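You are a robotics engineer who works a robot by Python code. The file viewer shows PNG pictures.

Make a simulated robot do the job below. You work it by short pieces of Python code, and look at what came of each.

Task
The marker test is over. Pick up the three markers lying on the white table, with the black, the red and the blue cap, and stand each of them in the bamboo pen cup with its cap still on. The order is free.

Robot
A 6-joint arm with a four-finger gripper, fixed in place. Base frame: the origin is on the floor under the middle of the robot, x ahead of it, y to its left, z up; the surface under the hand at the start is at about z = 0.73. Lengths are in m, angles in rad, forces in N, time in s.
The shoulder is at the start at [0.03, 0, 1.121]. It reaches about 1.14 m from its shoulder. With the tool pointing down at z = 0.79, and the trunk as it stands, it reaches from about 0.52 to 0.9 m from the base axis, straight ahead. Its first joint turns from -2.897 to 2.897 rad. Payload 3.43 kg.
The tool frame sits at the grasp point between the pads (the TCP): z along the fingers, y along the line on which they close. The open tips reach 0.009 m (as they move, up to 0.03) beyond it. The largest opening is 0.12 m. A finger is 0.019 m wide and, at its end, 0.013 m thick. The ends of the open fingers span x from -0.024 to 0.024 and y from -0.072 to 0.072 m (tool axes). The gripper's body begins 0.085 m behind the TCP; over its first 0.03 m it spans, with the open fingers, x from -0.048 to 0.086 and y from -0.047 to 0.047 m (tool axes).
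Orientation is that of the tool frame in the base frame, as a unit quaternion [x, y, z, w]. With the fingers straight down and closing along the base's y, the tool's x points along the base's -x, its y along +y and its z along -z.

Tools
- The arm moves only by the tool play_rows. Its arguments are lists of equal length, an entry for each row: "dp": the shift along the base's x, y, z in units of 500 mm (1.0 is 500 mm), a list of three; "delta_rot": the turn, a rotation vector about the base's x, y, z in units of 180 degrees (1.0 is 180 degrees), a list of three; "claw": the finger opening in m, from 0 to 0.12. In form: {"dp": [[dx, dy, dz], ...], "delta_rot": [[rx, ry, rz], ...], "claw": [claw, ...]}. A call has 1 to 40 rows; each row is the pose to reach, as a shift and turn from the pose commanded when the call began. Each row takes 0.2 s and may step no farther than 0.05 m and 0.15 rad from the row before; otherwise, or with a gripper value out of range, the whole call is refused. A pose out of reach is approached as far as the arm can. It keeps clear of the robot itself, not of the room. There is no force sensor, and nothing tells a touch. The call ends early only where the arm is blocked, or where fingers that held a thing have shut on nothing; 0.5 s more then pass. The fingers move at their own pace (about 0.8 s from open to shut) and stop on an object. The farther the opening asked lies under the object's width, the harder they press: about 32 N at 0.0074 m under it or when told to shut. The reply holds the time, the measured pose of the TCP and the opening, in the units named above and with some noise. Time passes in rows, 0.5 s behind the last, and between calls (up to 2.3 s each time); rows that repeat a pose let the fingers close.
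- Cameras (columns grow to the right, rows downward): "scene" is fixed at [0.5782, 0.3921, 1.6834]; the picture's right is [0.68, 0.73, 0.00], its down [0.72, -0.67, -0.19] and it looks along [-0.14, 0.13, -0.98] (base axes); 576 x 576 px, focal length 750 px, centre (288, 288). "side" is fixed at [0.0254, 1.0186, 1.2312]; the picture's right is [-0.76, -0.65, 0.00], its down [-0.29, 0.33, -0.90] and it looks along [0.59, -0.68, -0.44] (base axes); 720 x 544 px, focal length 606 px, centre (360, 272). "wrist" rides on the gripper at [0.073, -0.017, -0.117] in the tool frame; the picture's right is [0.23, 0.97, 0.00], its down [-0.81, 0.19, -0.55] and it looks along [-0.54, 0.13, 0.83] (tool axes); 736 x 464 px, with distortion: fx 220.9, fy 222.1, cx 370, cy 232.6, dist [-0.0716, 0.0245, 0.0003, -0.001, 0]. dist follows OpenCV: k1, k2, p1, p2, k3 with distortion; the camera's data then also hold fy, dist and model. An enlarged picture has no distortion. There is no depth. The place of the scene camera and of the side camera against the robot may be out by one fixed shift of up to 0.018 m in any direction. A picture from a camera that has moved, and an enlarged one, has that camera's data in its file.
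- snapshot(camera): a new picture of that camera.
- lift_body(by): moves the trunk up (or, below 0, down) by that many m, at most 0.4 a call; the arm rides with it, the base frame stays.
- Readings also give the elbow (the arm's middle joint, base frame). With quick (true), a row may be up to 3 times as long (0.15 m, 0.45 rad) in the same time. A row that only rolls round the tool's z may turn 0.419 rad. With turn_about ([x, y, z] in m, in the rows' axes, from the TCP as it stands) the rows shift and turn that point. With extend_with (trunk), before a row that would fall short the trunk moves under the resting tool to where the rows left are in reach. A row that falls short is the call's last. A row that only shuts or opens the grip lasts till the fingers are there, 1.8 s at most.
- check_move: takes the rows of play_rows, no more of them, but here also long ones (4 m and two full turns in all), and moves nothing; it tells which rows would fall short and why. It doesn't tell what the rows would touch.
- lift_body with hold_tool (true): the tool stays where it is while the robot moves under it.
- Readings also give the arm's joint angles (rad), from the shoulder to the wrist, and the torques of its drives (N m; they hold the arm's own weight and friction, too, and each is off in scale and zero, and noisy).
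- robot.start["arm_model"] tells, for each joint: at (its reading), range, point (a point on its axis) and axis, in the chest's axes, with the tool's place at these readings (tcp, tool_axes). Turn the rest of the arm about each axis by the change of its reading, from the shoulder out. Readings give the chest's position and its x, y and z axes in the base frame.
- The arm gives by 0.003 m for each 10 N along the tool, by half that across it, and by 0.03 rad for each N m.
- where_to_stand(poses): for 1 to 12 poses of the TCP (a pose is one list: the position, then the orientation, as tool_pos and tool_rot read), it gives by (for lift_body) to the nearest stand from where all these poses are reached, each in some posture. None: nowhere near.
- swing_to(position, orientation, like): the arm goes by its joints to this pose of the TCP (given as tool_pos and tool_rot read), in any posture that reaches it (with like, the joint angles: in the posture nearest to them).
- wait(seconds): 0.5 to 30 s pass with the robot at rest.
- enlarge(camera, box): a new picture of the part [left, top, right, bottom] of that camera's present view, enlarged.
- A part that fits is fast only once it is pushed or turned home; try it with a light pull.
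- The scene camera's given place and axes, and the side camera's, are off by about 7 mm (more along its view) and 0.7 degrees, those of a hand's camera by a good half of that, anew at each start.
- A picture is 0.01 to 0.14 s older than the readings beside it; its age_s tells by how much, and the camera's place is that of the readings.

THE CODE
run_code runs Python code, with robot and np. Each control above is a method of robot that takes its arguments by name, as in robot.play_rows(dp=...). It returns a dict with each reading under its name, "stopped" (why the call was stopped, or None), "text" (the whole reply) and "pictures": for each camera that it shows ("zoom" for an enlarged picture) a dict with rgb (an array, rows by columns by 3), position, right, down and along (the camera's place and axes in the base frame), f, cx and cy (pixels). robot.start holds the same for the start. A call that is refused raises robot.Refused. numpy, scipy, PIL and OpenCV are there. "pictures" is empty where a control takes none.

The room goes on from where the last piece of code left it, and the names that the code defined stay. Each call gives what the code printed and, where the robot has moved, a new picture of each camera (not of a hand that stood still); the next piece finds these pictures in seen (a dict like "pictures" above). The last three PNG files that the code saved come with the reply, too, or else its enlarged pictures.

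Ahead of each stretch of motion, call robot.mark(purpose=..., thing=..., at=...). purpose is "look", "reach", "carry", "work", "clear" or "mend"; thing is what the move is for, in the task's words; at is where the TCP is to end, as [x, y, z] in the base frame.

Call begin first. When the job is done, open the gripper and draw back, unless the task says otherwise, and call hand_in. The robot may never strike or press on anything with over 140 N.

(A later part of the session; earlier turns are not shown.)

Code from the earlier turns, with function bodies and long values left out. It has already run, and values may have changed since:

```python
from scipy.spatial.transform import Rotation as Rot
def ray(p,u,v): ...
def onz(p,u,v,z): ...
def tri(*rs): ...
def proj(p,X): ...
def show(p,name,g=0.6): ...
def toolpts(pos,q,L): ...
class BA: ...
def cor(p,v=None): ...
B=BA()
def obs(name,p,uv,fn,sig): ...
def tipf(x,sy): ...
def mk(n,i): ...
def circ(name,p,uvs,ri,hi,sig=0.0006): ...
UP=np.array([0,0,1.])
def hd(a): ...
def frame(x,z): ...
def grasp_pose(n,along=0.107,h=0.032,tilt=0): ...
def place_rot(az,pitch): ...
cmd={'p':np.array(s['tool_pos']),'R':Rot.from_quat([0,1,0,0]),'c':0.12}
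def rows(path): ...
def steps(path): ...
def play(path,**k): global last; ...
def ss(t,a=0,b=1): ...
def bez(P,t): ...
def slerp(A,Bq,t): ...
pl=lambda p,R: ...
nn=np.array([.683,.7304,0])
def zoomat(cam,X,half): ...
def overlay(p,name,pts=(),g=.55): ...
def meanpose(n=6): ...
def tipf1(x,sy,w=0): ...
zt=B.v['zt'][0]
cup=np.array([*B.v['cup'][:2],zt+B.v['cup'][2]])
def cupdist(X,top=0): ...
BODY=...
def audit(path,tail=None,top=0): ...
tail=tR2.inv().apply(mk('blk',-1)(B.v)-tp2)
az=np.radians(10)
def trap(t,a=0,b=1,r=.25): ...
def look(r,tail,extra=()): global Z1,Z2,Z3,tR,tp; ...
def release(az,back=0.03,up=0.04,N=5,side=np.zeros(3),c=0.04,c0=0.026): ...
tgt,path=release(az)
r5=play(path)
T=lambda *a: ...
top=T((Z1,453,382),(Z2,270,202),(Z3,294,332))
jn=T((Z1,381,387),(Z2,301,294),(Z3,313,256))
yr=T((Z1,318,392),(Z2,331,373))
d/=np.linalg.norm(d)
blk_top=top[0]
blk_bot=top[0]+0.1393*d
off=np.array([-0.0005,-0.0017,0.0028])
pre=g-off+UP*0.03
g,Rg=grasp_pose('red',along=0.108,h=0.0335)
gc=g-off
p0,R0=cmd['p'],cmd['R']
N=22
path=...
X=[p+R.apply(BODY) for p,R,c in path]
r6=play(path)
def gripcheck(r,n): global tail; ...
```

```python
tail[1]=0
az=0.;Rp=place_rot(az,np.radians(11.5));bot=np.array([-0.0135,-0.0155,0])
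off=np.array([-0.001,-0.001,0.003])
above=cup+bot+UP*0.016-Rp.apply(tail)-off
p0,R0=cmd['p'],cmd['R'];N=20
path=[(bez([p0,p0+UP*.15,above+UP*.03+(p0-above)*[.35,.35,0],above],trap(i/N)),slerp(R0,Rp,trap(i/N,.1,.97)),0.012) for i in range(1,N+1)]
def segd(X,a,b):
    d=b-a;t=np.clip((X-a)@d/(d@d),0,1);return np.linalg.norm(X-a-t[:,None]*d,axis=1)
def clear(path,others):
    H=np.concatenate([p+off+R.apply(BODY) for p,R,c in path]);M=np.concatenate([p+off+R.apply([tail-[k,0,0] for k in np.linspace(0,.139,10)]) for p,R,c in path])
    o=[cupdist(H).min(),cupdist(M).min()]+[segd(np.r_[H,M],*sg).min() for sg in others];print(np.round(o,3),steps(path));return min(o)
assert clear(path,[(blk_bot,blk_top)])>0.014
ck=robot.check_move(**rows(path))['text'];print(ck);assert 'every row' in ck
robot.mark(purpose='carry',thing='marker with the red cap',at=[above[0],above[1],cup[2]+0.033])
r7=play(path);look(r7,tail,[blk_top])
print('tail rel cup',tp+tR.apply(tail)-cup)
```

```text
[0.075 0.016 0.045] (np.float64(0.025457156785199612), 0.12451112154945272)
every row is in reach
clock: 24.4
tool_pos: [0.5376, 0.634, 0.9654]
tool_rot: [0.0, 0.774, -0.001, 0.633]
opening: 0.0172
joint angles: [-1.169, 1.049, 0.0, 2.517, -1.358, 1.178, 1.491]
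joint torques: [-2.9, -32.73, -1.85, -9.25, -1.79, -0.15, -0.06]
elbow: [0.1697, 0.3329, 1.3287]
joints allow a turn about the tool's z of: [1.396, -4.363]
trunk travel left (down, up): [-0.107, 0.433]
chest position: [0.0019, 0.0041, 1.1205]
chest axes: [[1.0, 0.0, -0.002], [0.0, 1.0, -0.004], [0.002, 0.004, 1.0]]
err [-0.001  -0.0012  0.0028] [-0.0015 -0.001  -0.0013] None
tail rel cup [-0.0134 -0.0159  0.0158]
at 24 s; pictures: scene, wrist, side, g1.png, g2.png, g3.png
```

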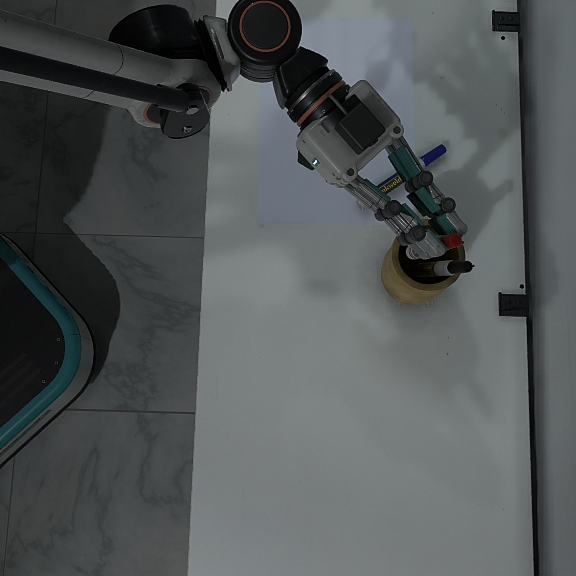

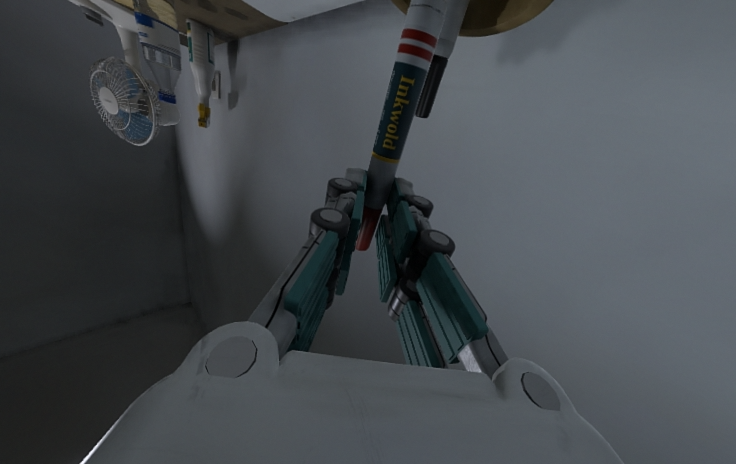

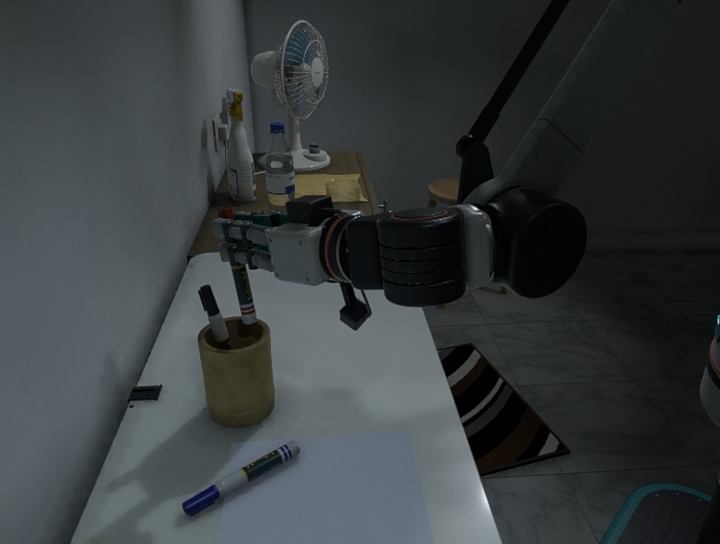

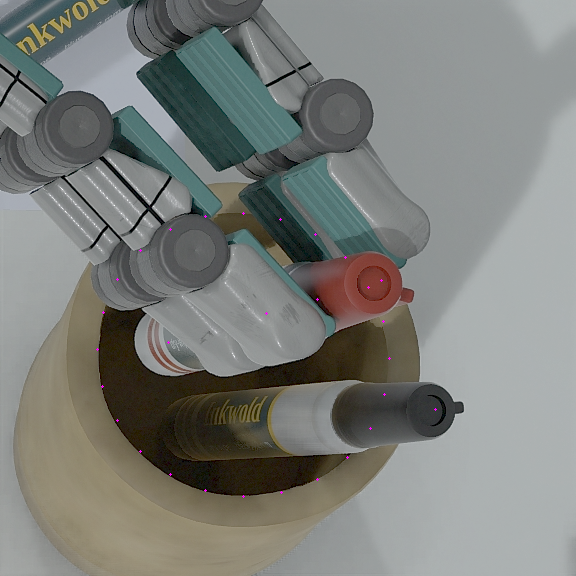

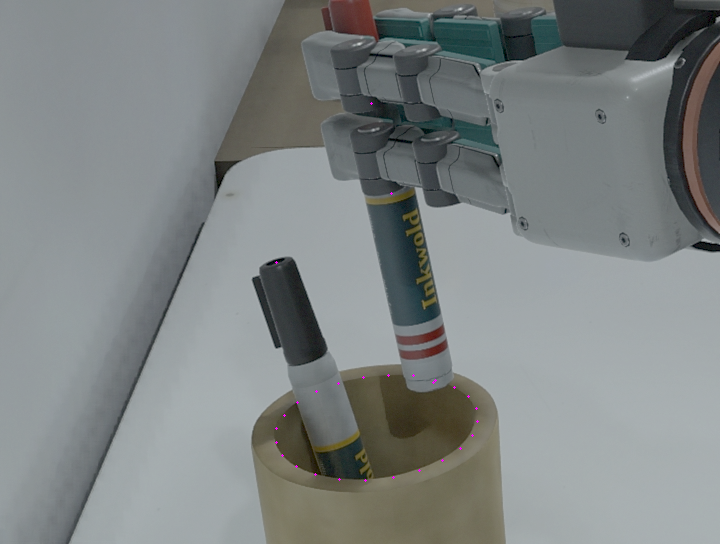

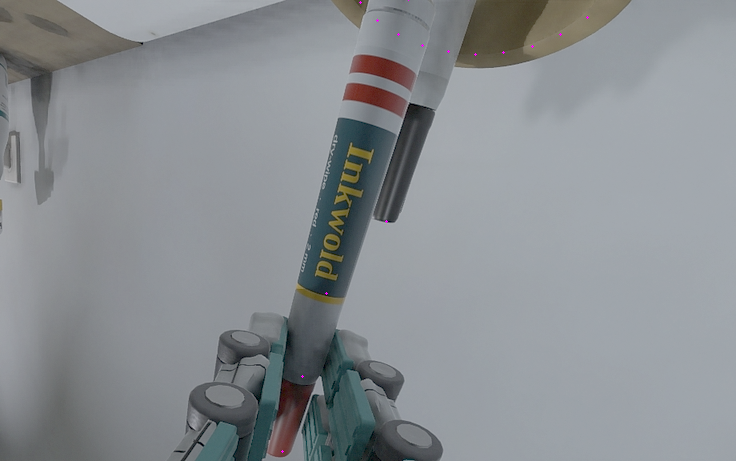

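```python
p0=cmd['p'].copy();tgt=p0+[-0.0005,0,-0.0932];N=7
path=[(p0+(tgt-p0)*ss(i/N),cmd['R'],0.012) for i in range(1,N+1)]
r8=play(path);look(r8,tail,[blk_top]);print('tail rel cup',tp+tR.apply(tail)-cup)
```

```text
clock: 26.1
tool_pos: [0.5381, 0.6335, 0.8723]
tool_rot: [0.001, 0.774, -0.001, 0.633]
opening: 0.0172
joint angles: [-1.169, 1.237, 0.0, 2.62, -1.358, 1.178, 1.492]
joint torques: [-3.16, -34.39, -2.12, -7.56, -1.77, -0.02, -0.06]
elbow: [0.1839, 0.3619, 1.2571]
joints allow a turn about the tool's z of: [1.396, -4.363]
trunk travel left (down, up): [-0.107, 0.433]
chest position: [0.0021, 0.0043, 1.1205]
chest axes: [[1.0, 0.0, -0.0021], [0.0, 1.0, -0.0041], [0.0021, 0.0041, 1.0]]
err [-0.     -0.0017  0.0029] [-0.0003 -0.001  -0.0028] None
tail rel cup [-0.0129 -0.0162 -0.0773]
at 26 s; pictures: scene, wrist, side, g1.png, g2.png, g3.png
```

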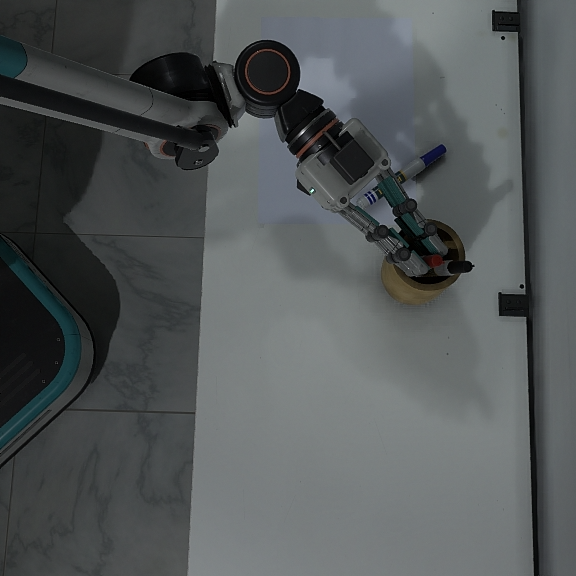

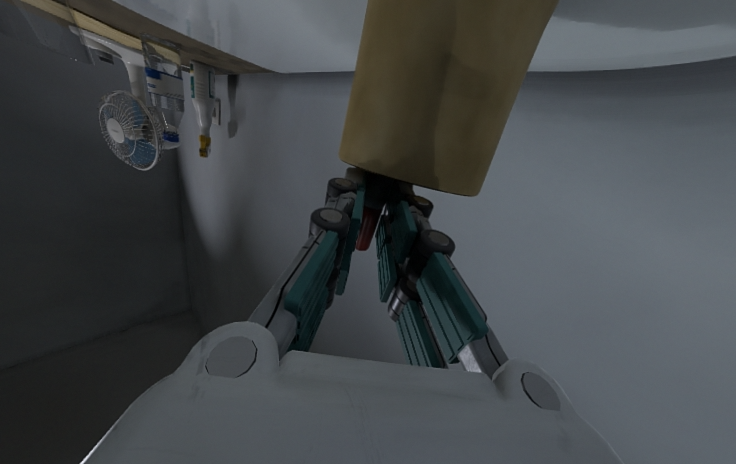

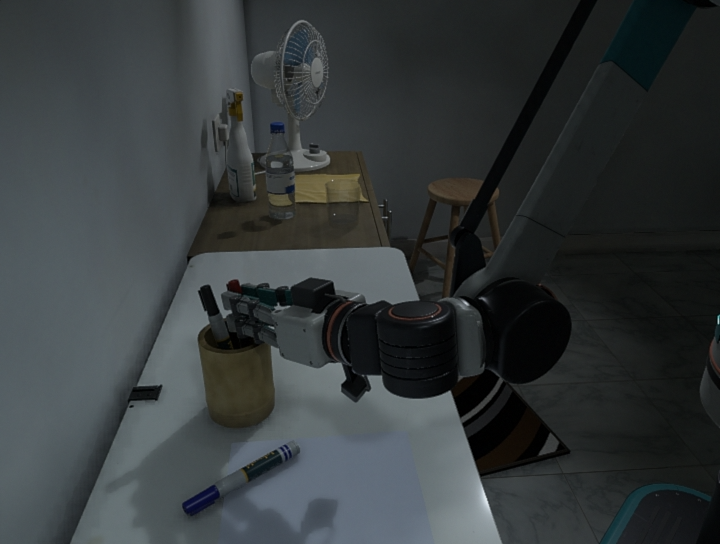

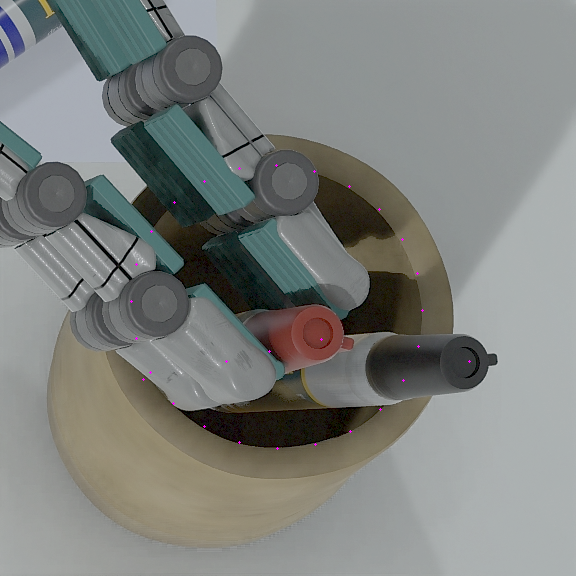

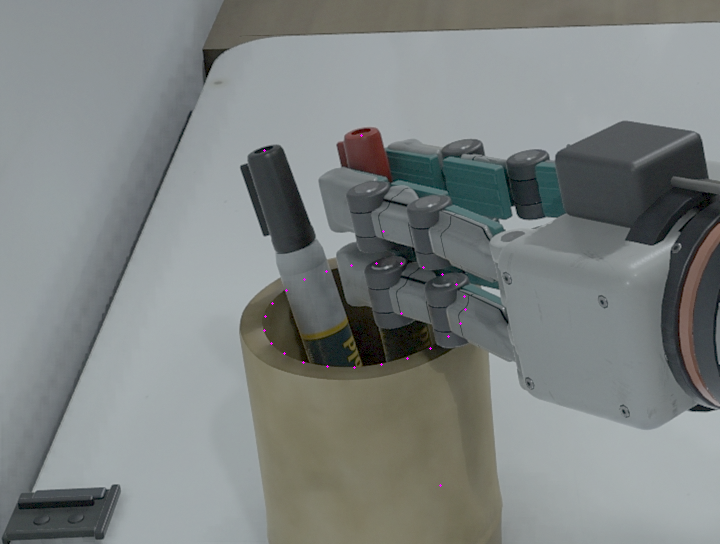

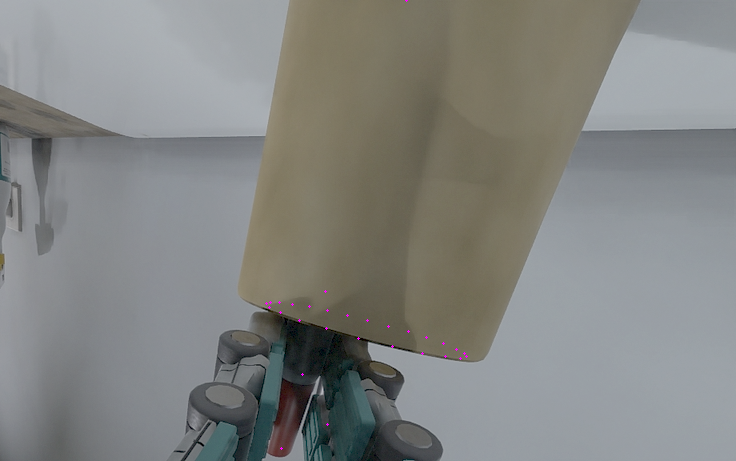

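```python
tgt,path=release(az,back=0.035,up=0.035)
robot.mark(purpose='clear',thing='marker with the red cap',at=tgt.tolist())
r9=play(path);look(r9,None,[blk_top])
```

```text
clock: 27.9
tool_pos: [0.5022, 0.635, 0.9076]
tool_rot: [0.001, 0.775, -0.001, 0.632]
opening: 0.0401
joint angles: [-1.218, 1.147, 0.0, 2.615, -1.356, 1.223, 1.501]
joint torques: [-3.02, -33.13, -2.63, -7.69, -1.83, 0.0, -0.03]
elbow: [0.1635, 0.3524, 1.2907]
joints allow a turn about the tool's z of: [1.396, -4.363]
trunk travel left (down, up): [-0.107, 0.433]
chest position: [0.0017, 0.0041, 1.1205]
chest axes: [[1.0, -0.0001, -0.0018], [0.0001, 1.0, -0.004], [0.0018, 0.004, 1.0]]
err [-0.0009 -0.0002  0.0032] [-0.0003  0.0019 -0.0028] None
at 28 s; pictures: scene, wrist, side, g1.png, g2.png, g3.png
```

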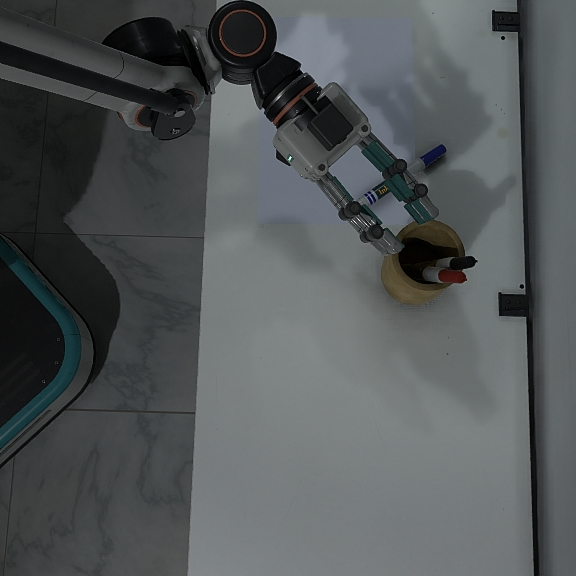

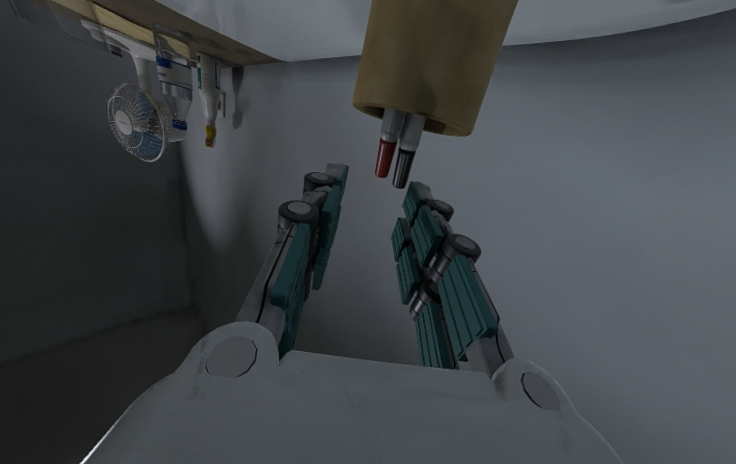

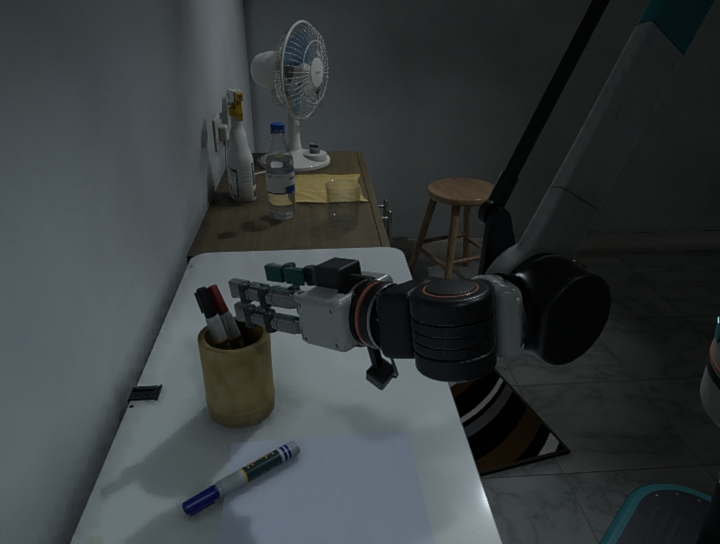

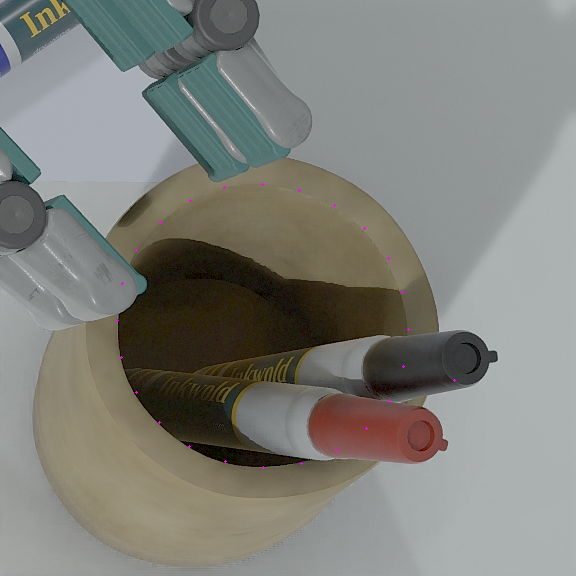

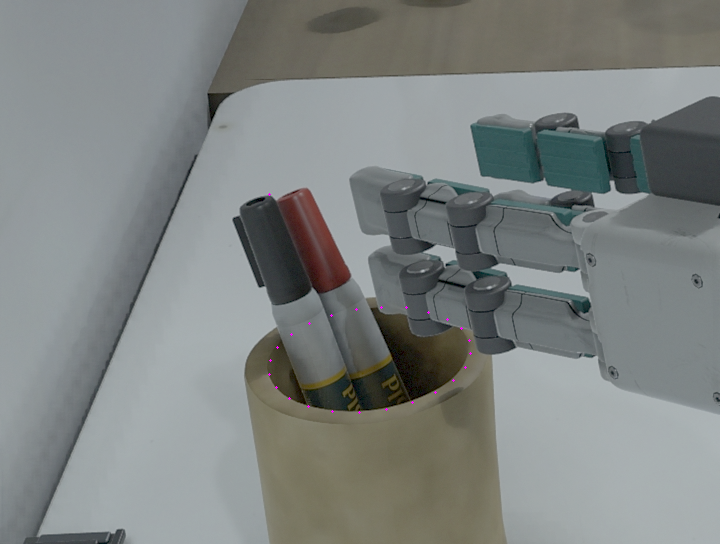

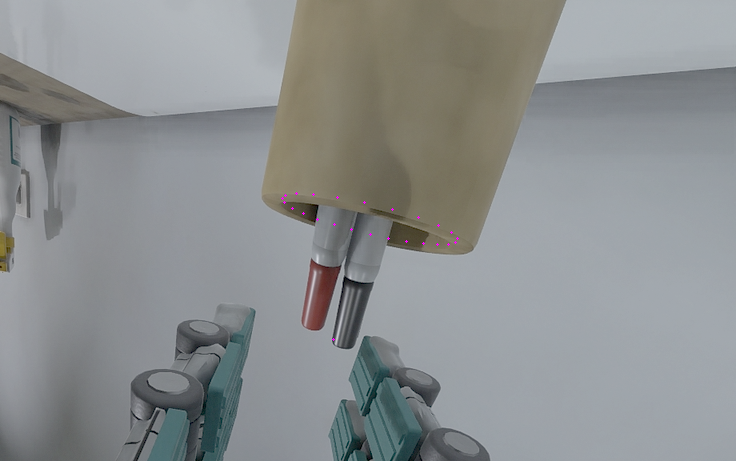

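```python
def mpose(top,yr):
    d=yr[0]-top[0];L=np.linalg.norm(d);d/=L;b=top[0]+0.1393*d
    print(top[1],yr[1],round(L,4),'top',top[0]-cup,'bot',b-cup,'lean',np.degrees(np.arccos(-d[2])).round(1));return b,top[0]
blk=mpose(T((Z1,466,357),(Z2,257,202),(Z3,343,344)),T((Z1,325,378),(Z2,323,372)))
red=mpose(T((Z1,420,435),(Z2,292,194),(Z3,312,326)),T((Z1,262,416),(Z2,370,360)))
off=np.array([-0.0006,-0.001,0.0027])
tilt=0.13
d=hd(B.v['blu'][2]);_,Rg=grasp_pose('blu',tilt=tilt)
# the holding pair's middle (tool x=0.0145) on the barrel 0.0945 from the tail, lowest pad corner 3 mm over the table
g=mk('blu',-1)(B.v)+d*0.0945-Rg.apply([0.0145,0,0.0255]);gc=g-off
print(g,'corner height',(g+Rg.apply([0.024,0,0.03]))[2]-zt)
p0,R0=cmd['p'],cmd['R'];N=22;zb=-Rg.apply([0,0,1])
path=[(bez([p0,p0+[-.04,.03,0.015],gc+zb*.15,gc+zb*.06,gc],trap(i/N,r=.3)),slerp(R0,Rg,trap(i/N,0,.85)),0.04) for i in range(1,N+1)]+[(gc,Rg,0.012)]
audit(path)
```

```text
[0.0004, 0.0007, 0.0007] [0.0008, 0.0008] 0.0687 top [0.0389 0.0123 0.0538] bot [ 0.0005 -0.0008 -0.0794] lean 16.9
[0.0008, 0.0012, 0.0011] [0.0006, 0.0006] 0.0683 top [ 0.0443 -0.0061  0.0485] bot [-0.0135 -0.0177 -0.0777] lean 25.0
[0.456  0.7657 0.7662] corner height 0.002906447123396383
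0 p[0.5023 0.6358 0.9047] hand: cup 0.031 table 0.092 wall 0.133
1 p[0.5    0.6377 0.9055] hand: cup 0.031 table 0.096 wall 0.132
2 p[0.4964 0.6411 0.9067] hand: cup 0.030 table 0.102 wall 0.132
3 p[0.4916 0.6463 0.9081] hand: cup 0.032 table 0.110 wall 0.130
4 p[0.4861 0.6538 0.9093] hand: cup 0.033 table 0.122 wall 0.128
5 p[0.4801 0.6637 0.9097] hand: cup 0.036 table 0.134 wall 0.125
6 p[0.4742 0.6759 0.9084] hand: cup 0.038 table 0.132 wall 0.122
7 p[0.4693 0.6887 0.905 ] hand: cup 0.036 table 0.127 wall 0.118
8 p[0.4653 0.7012 0.8995] hand: cup 0.034 table 0.121 wall 0.115
9 p[0.4622 0.713  0.8917] hand: cup 0.033 table 0.113 wall 0.112
10 p[0.4598 0.7239 0.8819] hand: cup 0.035 table 0.104 wall 0.105
11 p[0.4581 0.7337 0.8701] hand: cup 0.040 table 0.094 wall 0.096
12 p[0.457  0.7421 0.8566] hand: cup 0.046 table 0.082 wall 0.089
13 p[0.4563 0.7492 0.8415] hand: cup 0.052 table 0.070 wall 0.084
14 p[0.456  0.7549 0.8254] hand: cup 0.055 table 0.056 wall 0.080
15 p[0.456  0.7592 0.809 ] hand: cup 0.055 table 0.042 wall 0.072
16 p[0.4561 0.7621 0.7947] hand: cup 0.044 table 0.030 wall 0.065
17 p[0.4562 0.764  0.7832] hand: cup 0.037 table 0.019 wall 0.061
18 p[0.4564 0.7652 0.7744] hand: cup 0.032 table 0.011 wall 0.059
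19 p[0.4565 0.7661 0.7683] hand: cup 0.029 table 0.004 wall 0.058
20 p[0.4565 0.7665 0.7647] hand: cup 0.027 table 0.001 wall 0.058
21 p[0.4566 0.7667 0.7635] hand: cup 0.027 table -0.000 wall 0.058
22 p[0.4566 0.7667 0.7635] hand: cup 0.027 table -0.000 wall 0.058
(np.float64(0.01715429666569867), 0.12968164169197308) every row is in reach
at 28 s; pictures: scene, wrist, side
```

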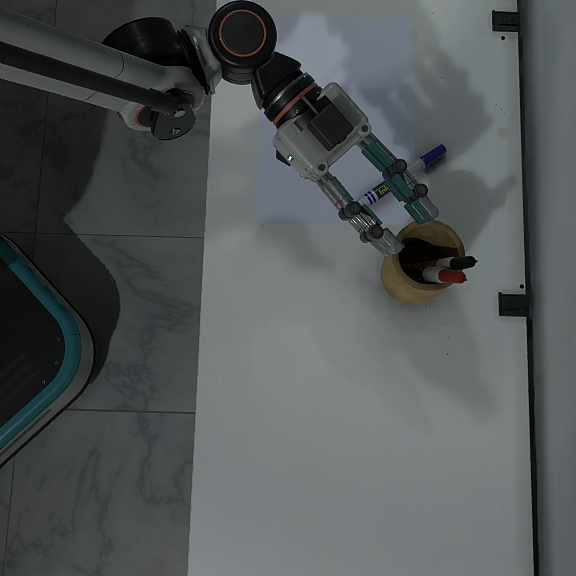

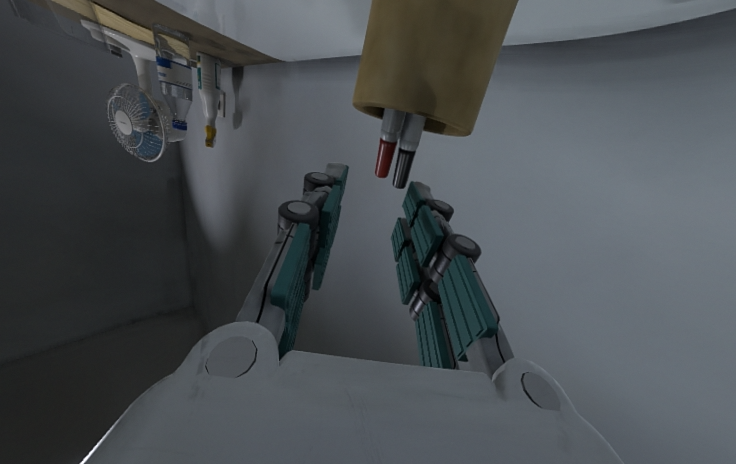

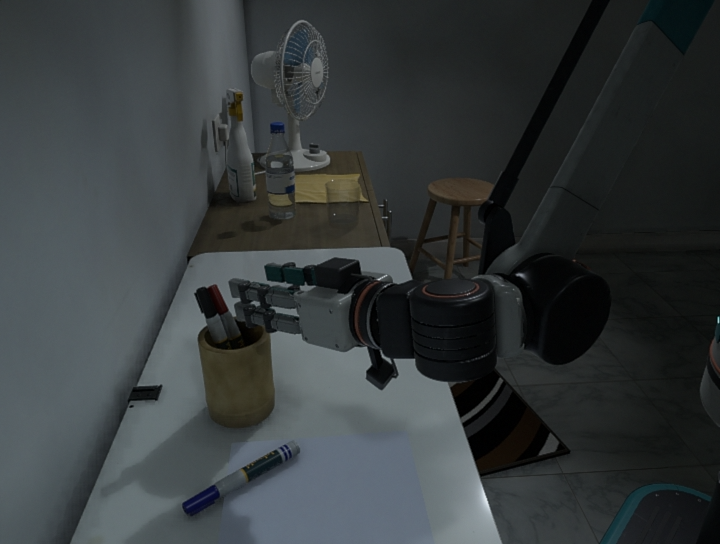

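```python
robot.mark(purpose='reach',thing='marker with the blue cap',at=g.tolist())
r10=play(path);gripcheck(r10,'blu')
```

```text
clock: 33.6
tool_pos: [0.4554, 0.7659, 0.7665]
tool_rot: [-0.654, 0.754, 0.043, 0.048]
opening: 0.0171
joint angles: [-1.049, 1.375, 0.0, 2.086, 0.051, 1.449, -0.386]
joint torques: [-3.61, -39.71, -1.93, -12.33, 0.21, -0.27, 0.0]
elbow: [0.2302, 0.3548, 1.2019]
joints allow a turn about the tool's z of: [3.316, -2.618]
trunk travel left (down, up): [-0.107, 0.433]
chest position: [0.0032, 0.0045, 1.1204]
chest axes: [[1.0, 0.0, -0.0025], [0.0, 1.0, -0.0044], [0.0025, 0.0044, 1.0]]
err [-0.0012 -0.0008  0.003 ] [-0.0008  0.0022 -0.002 ] None
tail in tool [ 0.1084 -0.0009  0.0136]
at 34 s; pictures: scene, wrist, side, g1.png, g2.png
```

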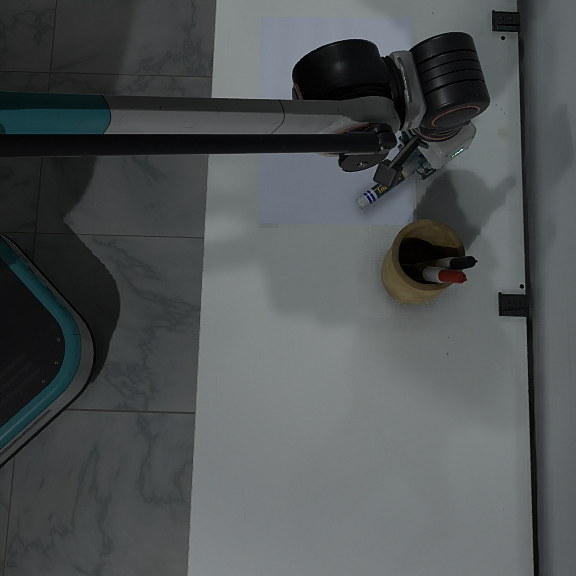

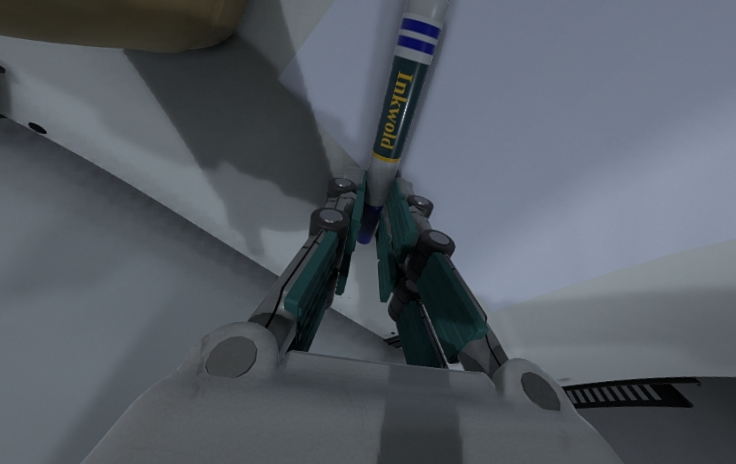

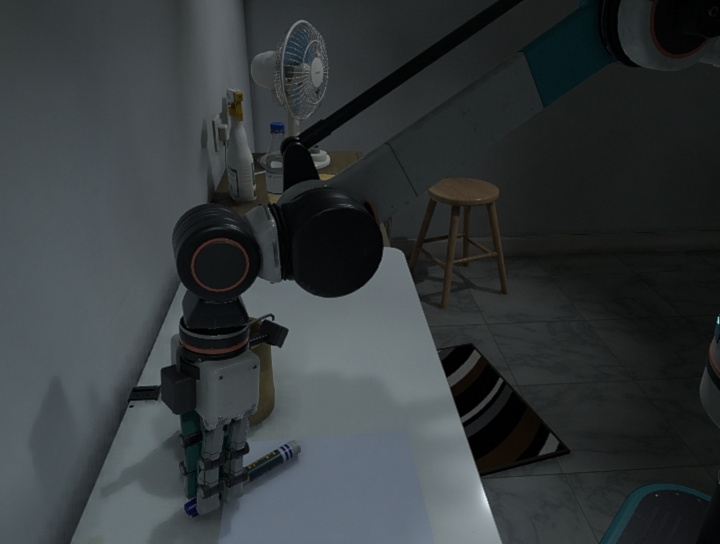

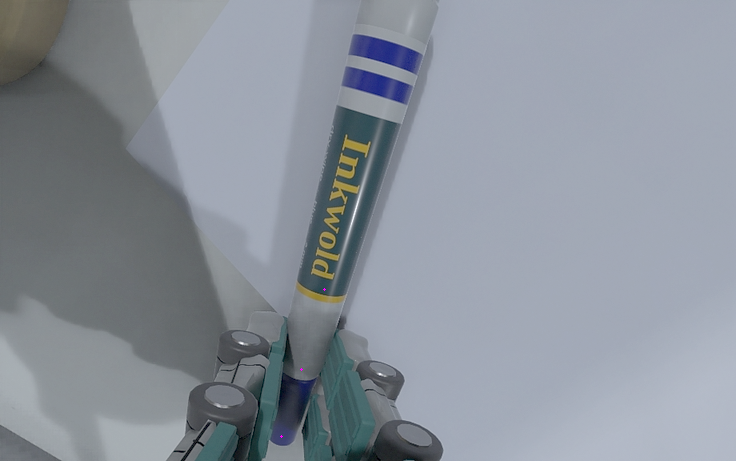

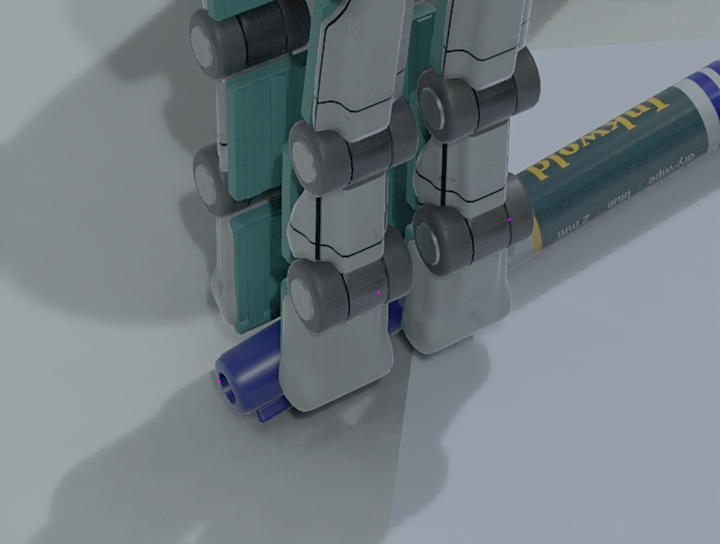

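```python
tail[1]=0;ax=np.array([-np.cos(tilt),0,np.sin(tilt)])
FING=np.array([[x,sy*y,z] for sy in(-1,1) for x in np.linspace(-.024,.024,7) for y in(.009,.018,.0265) for z in np.linspace(-.05,.03,17)]+[[x,sy*(.0255+.0085*np.cos(a)),z+.0085*np.sin(a)] for sy in(-1,1) for x in np.linspace(-.028,.028,7) for z in(-.003,-.034) for a in np.linspace(0,6.28,9)])
MK=np.array([tail+ax*k for k in np.linspace(0,.139,29)])
res=[]
for azd in(0,10,20,30,70,80):
  Rp=place_rot(np.radians(azd),np.radians(11)-tilt)
  for bx in np.arange(-.021,-.005,.001):
    for by in np.arange(0,.02,.001):
      if np.hypot(bx,by)>0.0215: continue
      p=cup+[bx,by,-0.0755]-Rp.apply(tail);F=p+Rp.apply(FING);M=p+Rp.apply(MK)
      cf=min(segd(F,*m).min() for m in(blk,red))-.0086;cm=min(segd(M,*m).min() for m in(blk,red))-.0172
      ins=M[M[:,2]<cup[2]+.003];cw=.0351-.0088-np.linalg.norm(ins[:,:2]-cup[:2],axis=1).max()
      res.append((min(cf,cm,cw),azd,bx,by,cf,cm,cw,cupdist(F).min()))
res=np.array(res)
for azd in(0,10,20,30,70,80):
    r_=res[res[:,1]==azd];print(r_[r_[:,0].argmax()])
```

```text
[ 0.0051  0.     -0.015   0.015   0.0087  0.0052  0.0051  0.0052]
[ 0.0051 10.     -0.015   0.015   0.0052  0.0052  0.0051  0.0052]
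[ 0.0051 20.     -0.02    0.007   0.0062  0.0051  0.0051  0.0052]
[ 0.0051 30.     -0.018   0.011   0.0054  0.0051  0.0052  0.0052]
[ 0.0036 70.     -0.02    0.002   0.0054  0.0036  0.0043  0.0052]
[ 0.0028 80.     -0.019   0.002   0.0036  0.0029  0.0028  0.0052]
at 34 s; pictures: none, as the robot has not moved
```

```python
az=np.radians(15);Rp=place_rot(az,np.radians(11)-tilt);bot=np.array([-0.0165,0.0115,0])
off=np.array([-0.001,-0.001,0.003])
above=cup+bot+UP*0.016-Rp.apply(tail)-off
p0,R0=cmd['p'],cmd['R'];N=20
path=[(bez([p0,p0+zb*.17,above+UP*.035+(p0-above)*[.4,.4,0],above],trap(i/N)),slerp(R0,Rp,trap(i/N,.1,.97)),0.012) for i in range(1,N+1)]
def clear(path,others):
    H=np.concatenate([p+off+R.apply(BODY) for p,R,c in path]);M=np.concatenate([p+off+R.apply(MK) for p,R,c in path])
    o=[cupdist(H).min(),cupdist(M).min()]+[segd(np.r_[H,M],*sg).min() for sg in others]+[0.99-(H@nn).max()];print(np.round(o,3),M[:,2].min()-zt,steps(path));return min(o)
assert clear(path,[blk,red])>0.014
ck=robot.check_move(**rows(path))['text'];print(ck);assert 'every row' in ck
robot.mark(purpose='carry',thing='marker with the blue cap',at=[above[0],above[1],cup[2]+0.032])
r11=play(path)
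tp,tR=np.array(r11['tool_pos']),Rot.from_quat(r11['tool_rot'])
look(r11,None,[blk[1],red[1]]+[tp+tR.apply(tail+ax*k) for k in(0,.0705,.1393)])
print('tail rel cup',tp+tR.apply(tail)-cup)
```

```text
[0.031 0.016 0.043 0.047 0.06 ] 0.011872743939112751 (np.float64(0.02625009631536148), 0.13360950966805366)
every row is in reach
clock: 37.8
tool_pos: [0.5315, 0.6604, 0.9649]
tool_rot: [-0.095, 0.721, 0.09, 0.68]
opening: 0.0171
joint angles: [-1.15, 1.072, 0.0, 2.642, -1.497, 0.888, 1.529]
joint torques: [-3.93, -32.45, -2.48, -8.64, -1.49, 0.04, -0.09]
elbow: [0.1788, 0.331, 1.319]
joints allow a turn about the tool's z of: [1.396, -4.538]
trunk travel left (down, up): [-0.107, 0.433]
chest position: [0.0024, 0.0038, 1.1194]
chest axes: [[1.0, 0.0, -0.0021], [0.0, 1.0, -0.0039], [0.0021, 0.0039, 1.0]]
err [-0.0001 -0.      0.0032] [ 0.0015 -0.0033  0.0008] None
tail rel cup [-0.0152  0.0127  0.0162]
at 38 s; pictures: scene, wrist, side, g1.png, g2.png, g3.png
```

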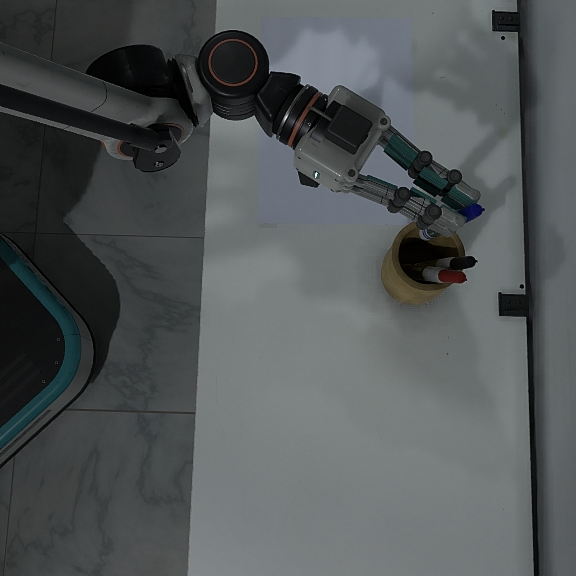

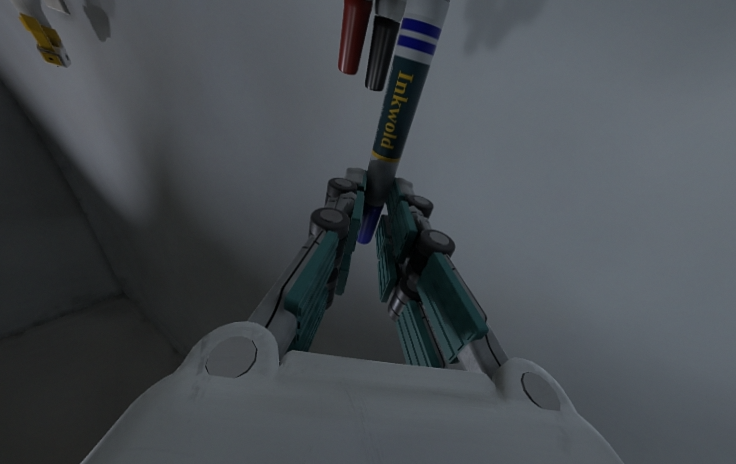

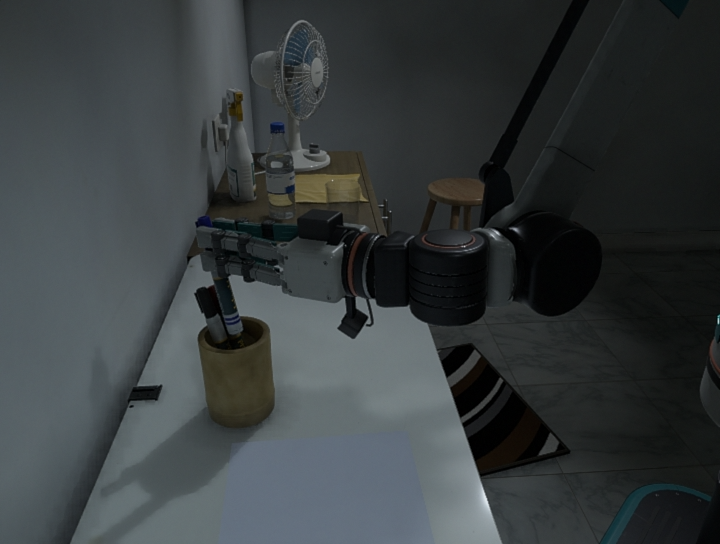

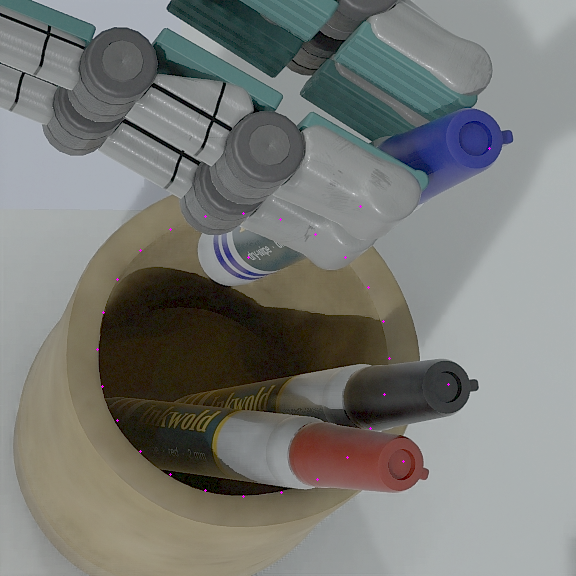

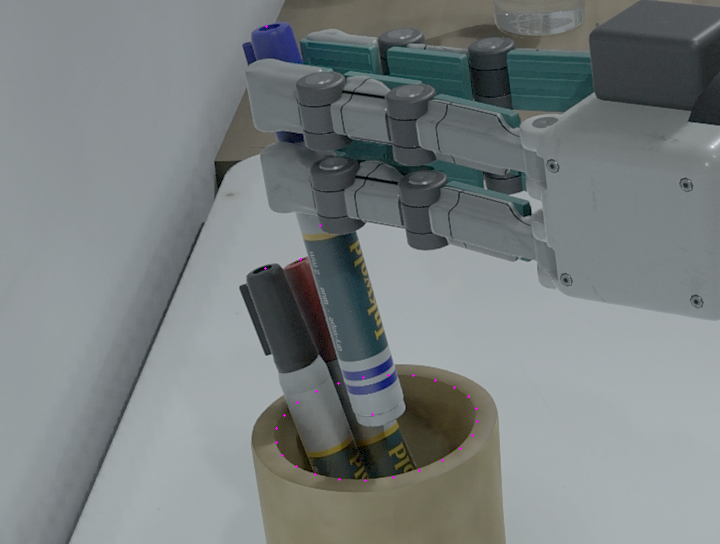

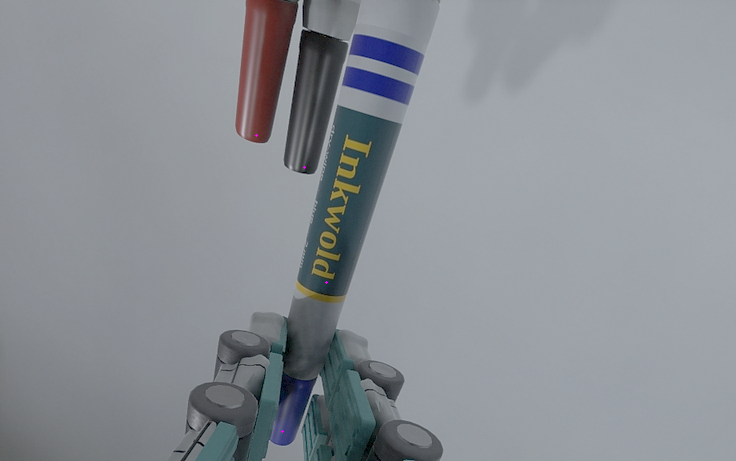

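```python
tl=T((Z1,233,252),(Z2,381,415));tt=T((Z1,476,136),(Z2,270,27));print(tl[0]-cup,tl[1],tt[0]-cup,tt[1])
sh=cup+[-0.0155,0.012,0]-tl[0];sh[2]=-0.0932;print(sh);assert np.hypot(*sh[:2])<0.005
p0=cmd['p'].copy();tgt=p0+sh;N=7
path=[(p0+(tgt-p0)*ss(i/N),cmd['R'],0.012) for i in range(1,N+1)]
r12=play(path);look(r12,None,[blk[1],red[1]]);print('tail rel cup',tp+tR.apply(tail)-cup)
```

```text
[-0.0183  0.0109  0.0164] [0.0002, 0.0002] [0.0069 0.0195 0.1534] [0.0006, 0.0006]
[ 0.0028  0.0011 -0.0932]
clock: 39.7
tool_pos: [0.5334, 0.6592, 0.8722]
tool_rot: [-0.096, 0.722, 0.091, 0.679]
opening: 0.0171
joint angles: [-1.148, 1.274, 0.0, 2.731, -1.496, 0.885, 1.527]
joint torques: [-3.82, -33.67, -1.75, -6.07, -1.62, 0.11, -0.06]
elbow: [0.1927, 0.3627, 1.2437]
joints allow a turn about the tool's z of: [1.396, -4.538]
trunk travel left (down, up): [-0.107, 0.433]
chest position: [0.0023, 0.0039, 1.1194]
chest axes: [[1.0, 0.0, -0.0021], [0.0, 1.0, -0.004], [0.0021, 0.004, 1.0]]
err [-0.001  -0.0023  0.0037] [ 0.0012 -0.0005  0.0036] None
tail rel cup [-0.0136  0.0115 -0.0765]
at 40 s; pictures: scene, wrist, side, g1.png, g2.png, g3.png
```

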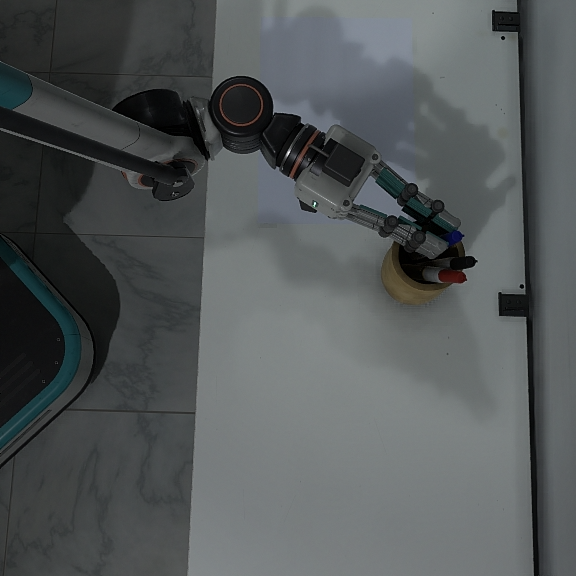

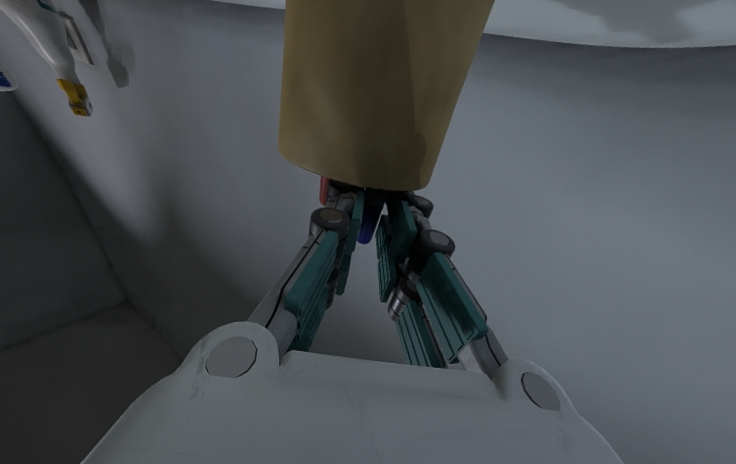

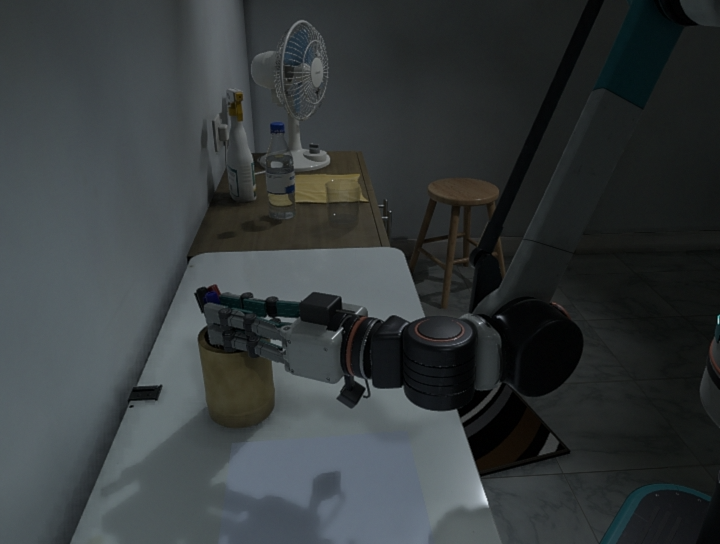

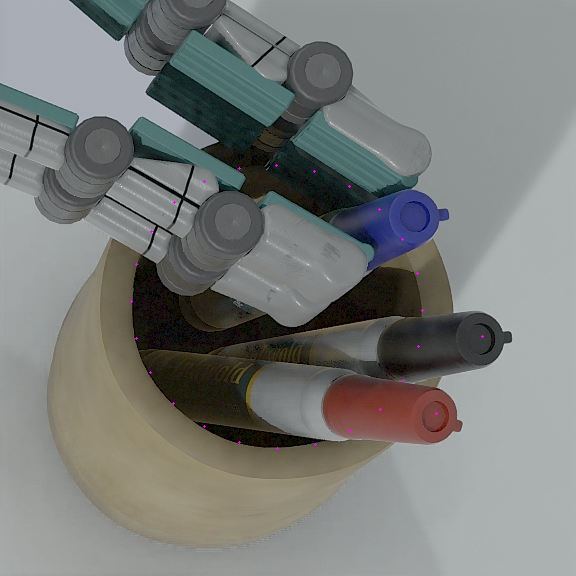

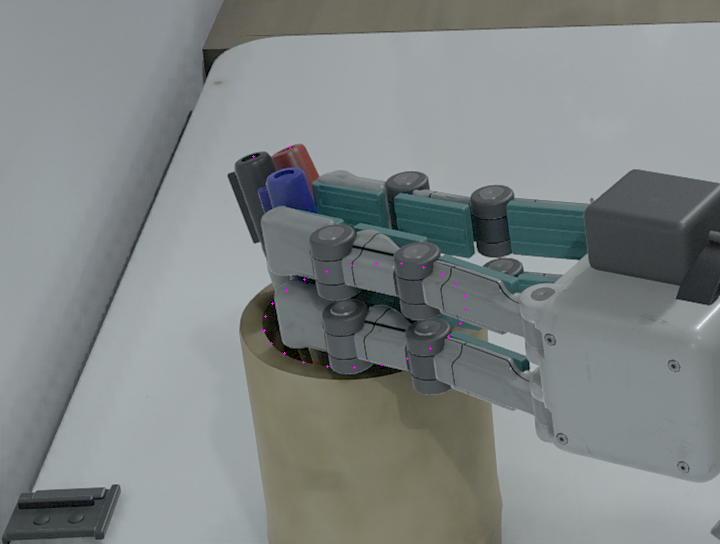

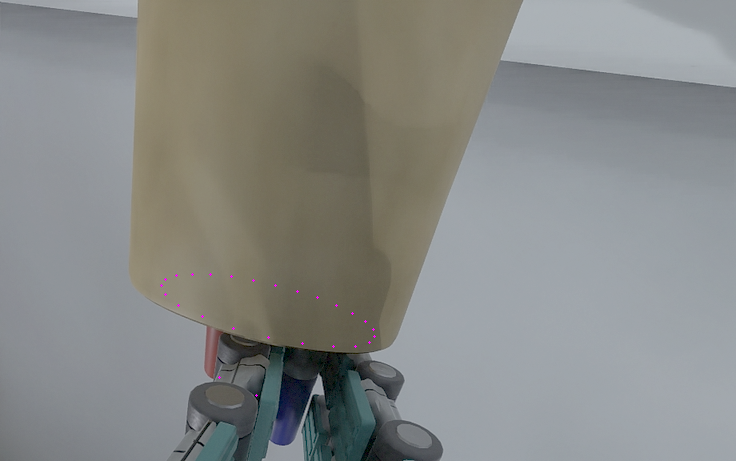

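```python
p0=cmd['p'].copy();tgt=p0-hd(az)*0.11+UP*0.13;N=9
path=[(p0,cmd['R'],0.026)]+[(bez([p0,p0-hd(az)*.07+UP*.035,tgt],ss(i/N)),cmd['R'],0.026+(0.11-0.026)*ss(i/N,.35,1)) for i in range(1,N+1)]
ck=robot.check_move(**rows(path))['text'];print(ck,steps(path));assert 'every row' in ck
robot.mark(purpose='clear',thing='marker with the blue cap',at=tgt.tolist())
r13=play(path)
ring=[cup+B.v['cup'][4]*hd(a) for a in np.linspace(0,2*np.pi,24,endpoint=False)]
Z1=zoomat('scene',cup+UP*.02,60);Z2=zoomat('side',cup-UP*.02,85)
overlay(Z1,'g1.png',ring,.5);overlay(Z2,'g2.png',ring,.5)
```

```text
every row is in reach (np.float64(0.028388570686992562), 0.0)
clock: 42.3
tool_pos: [0.4264, 0.6316, 1.0023]
tool_rot: [-0.096, 0.723, 0.09, 0.678]
opening: 0.1102
joint angles: [-1.293, 0.923, 0.0, 2.724, -1.497, 1.03, 1.536]
joint torques: [-3.65, -27.68, -1.65, -6.69, -1.68, 0.14, -0.04]
elbow: [0.1206, 0.3187, 1.3723]
joints allow a turn about the tool's z of: [1.396, -4.538]
trunk travel left (down, up): [-0.107, 0.433]
chest position: [0.001, 0.0041, 1.1198]
chest axes: [[1.0, 0.0, -0.0014], [0.0, 1.0, -0.0036], [0.0014, 0.0036, 1.0]]
err [-0.0017 -0.0014  0.0038] [-0.0006  0.0022  0.0022] None
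at 42 s; pictures: scene, wrist, side, g1.png, g2.png
```

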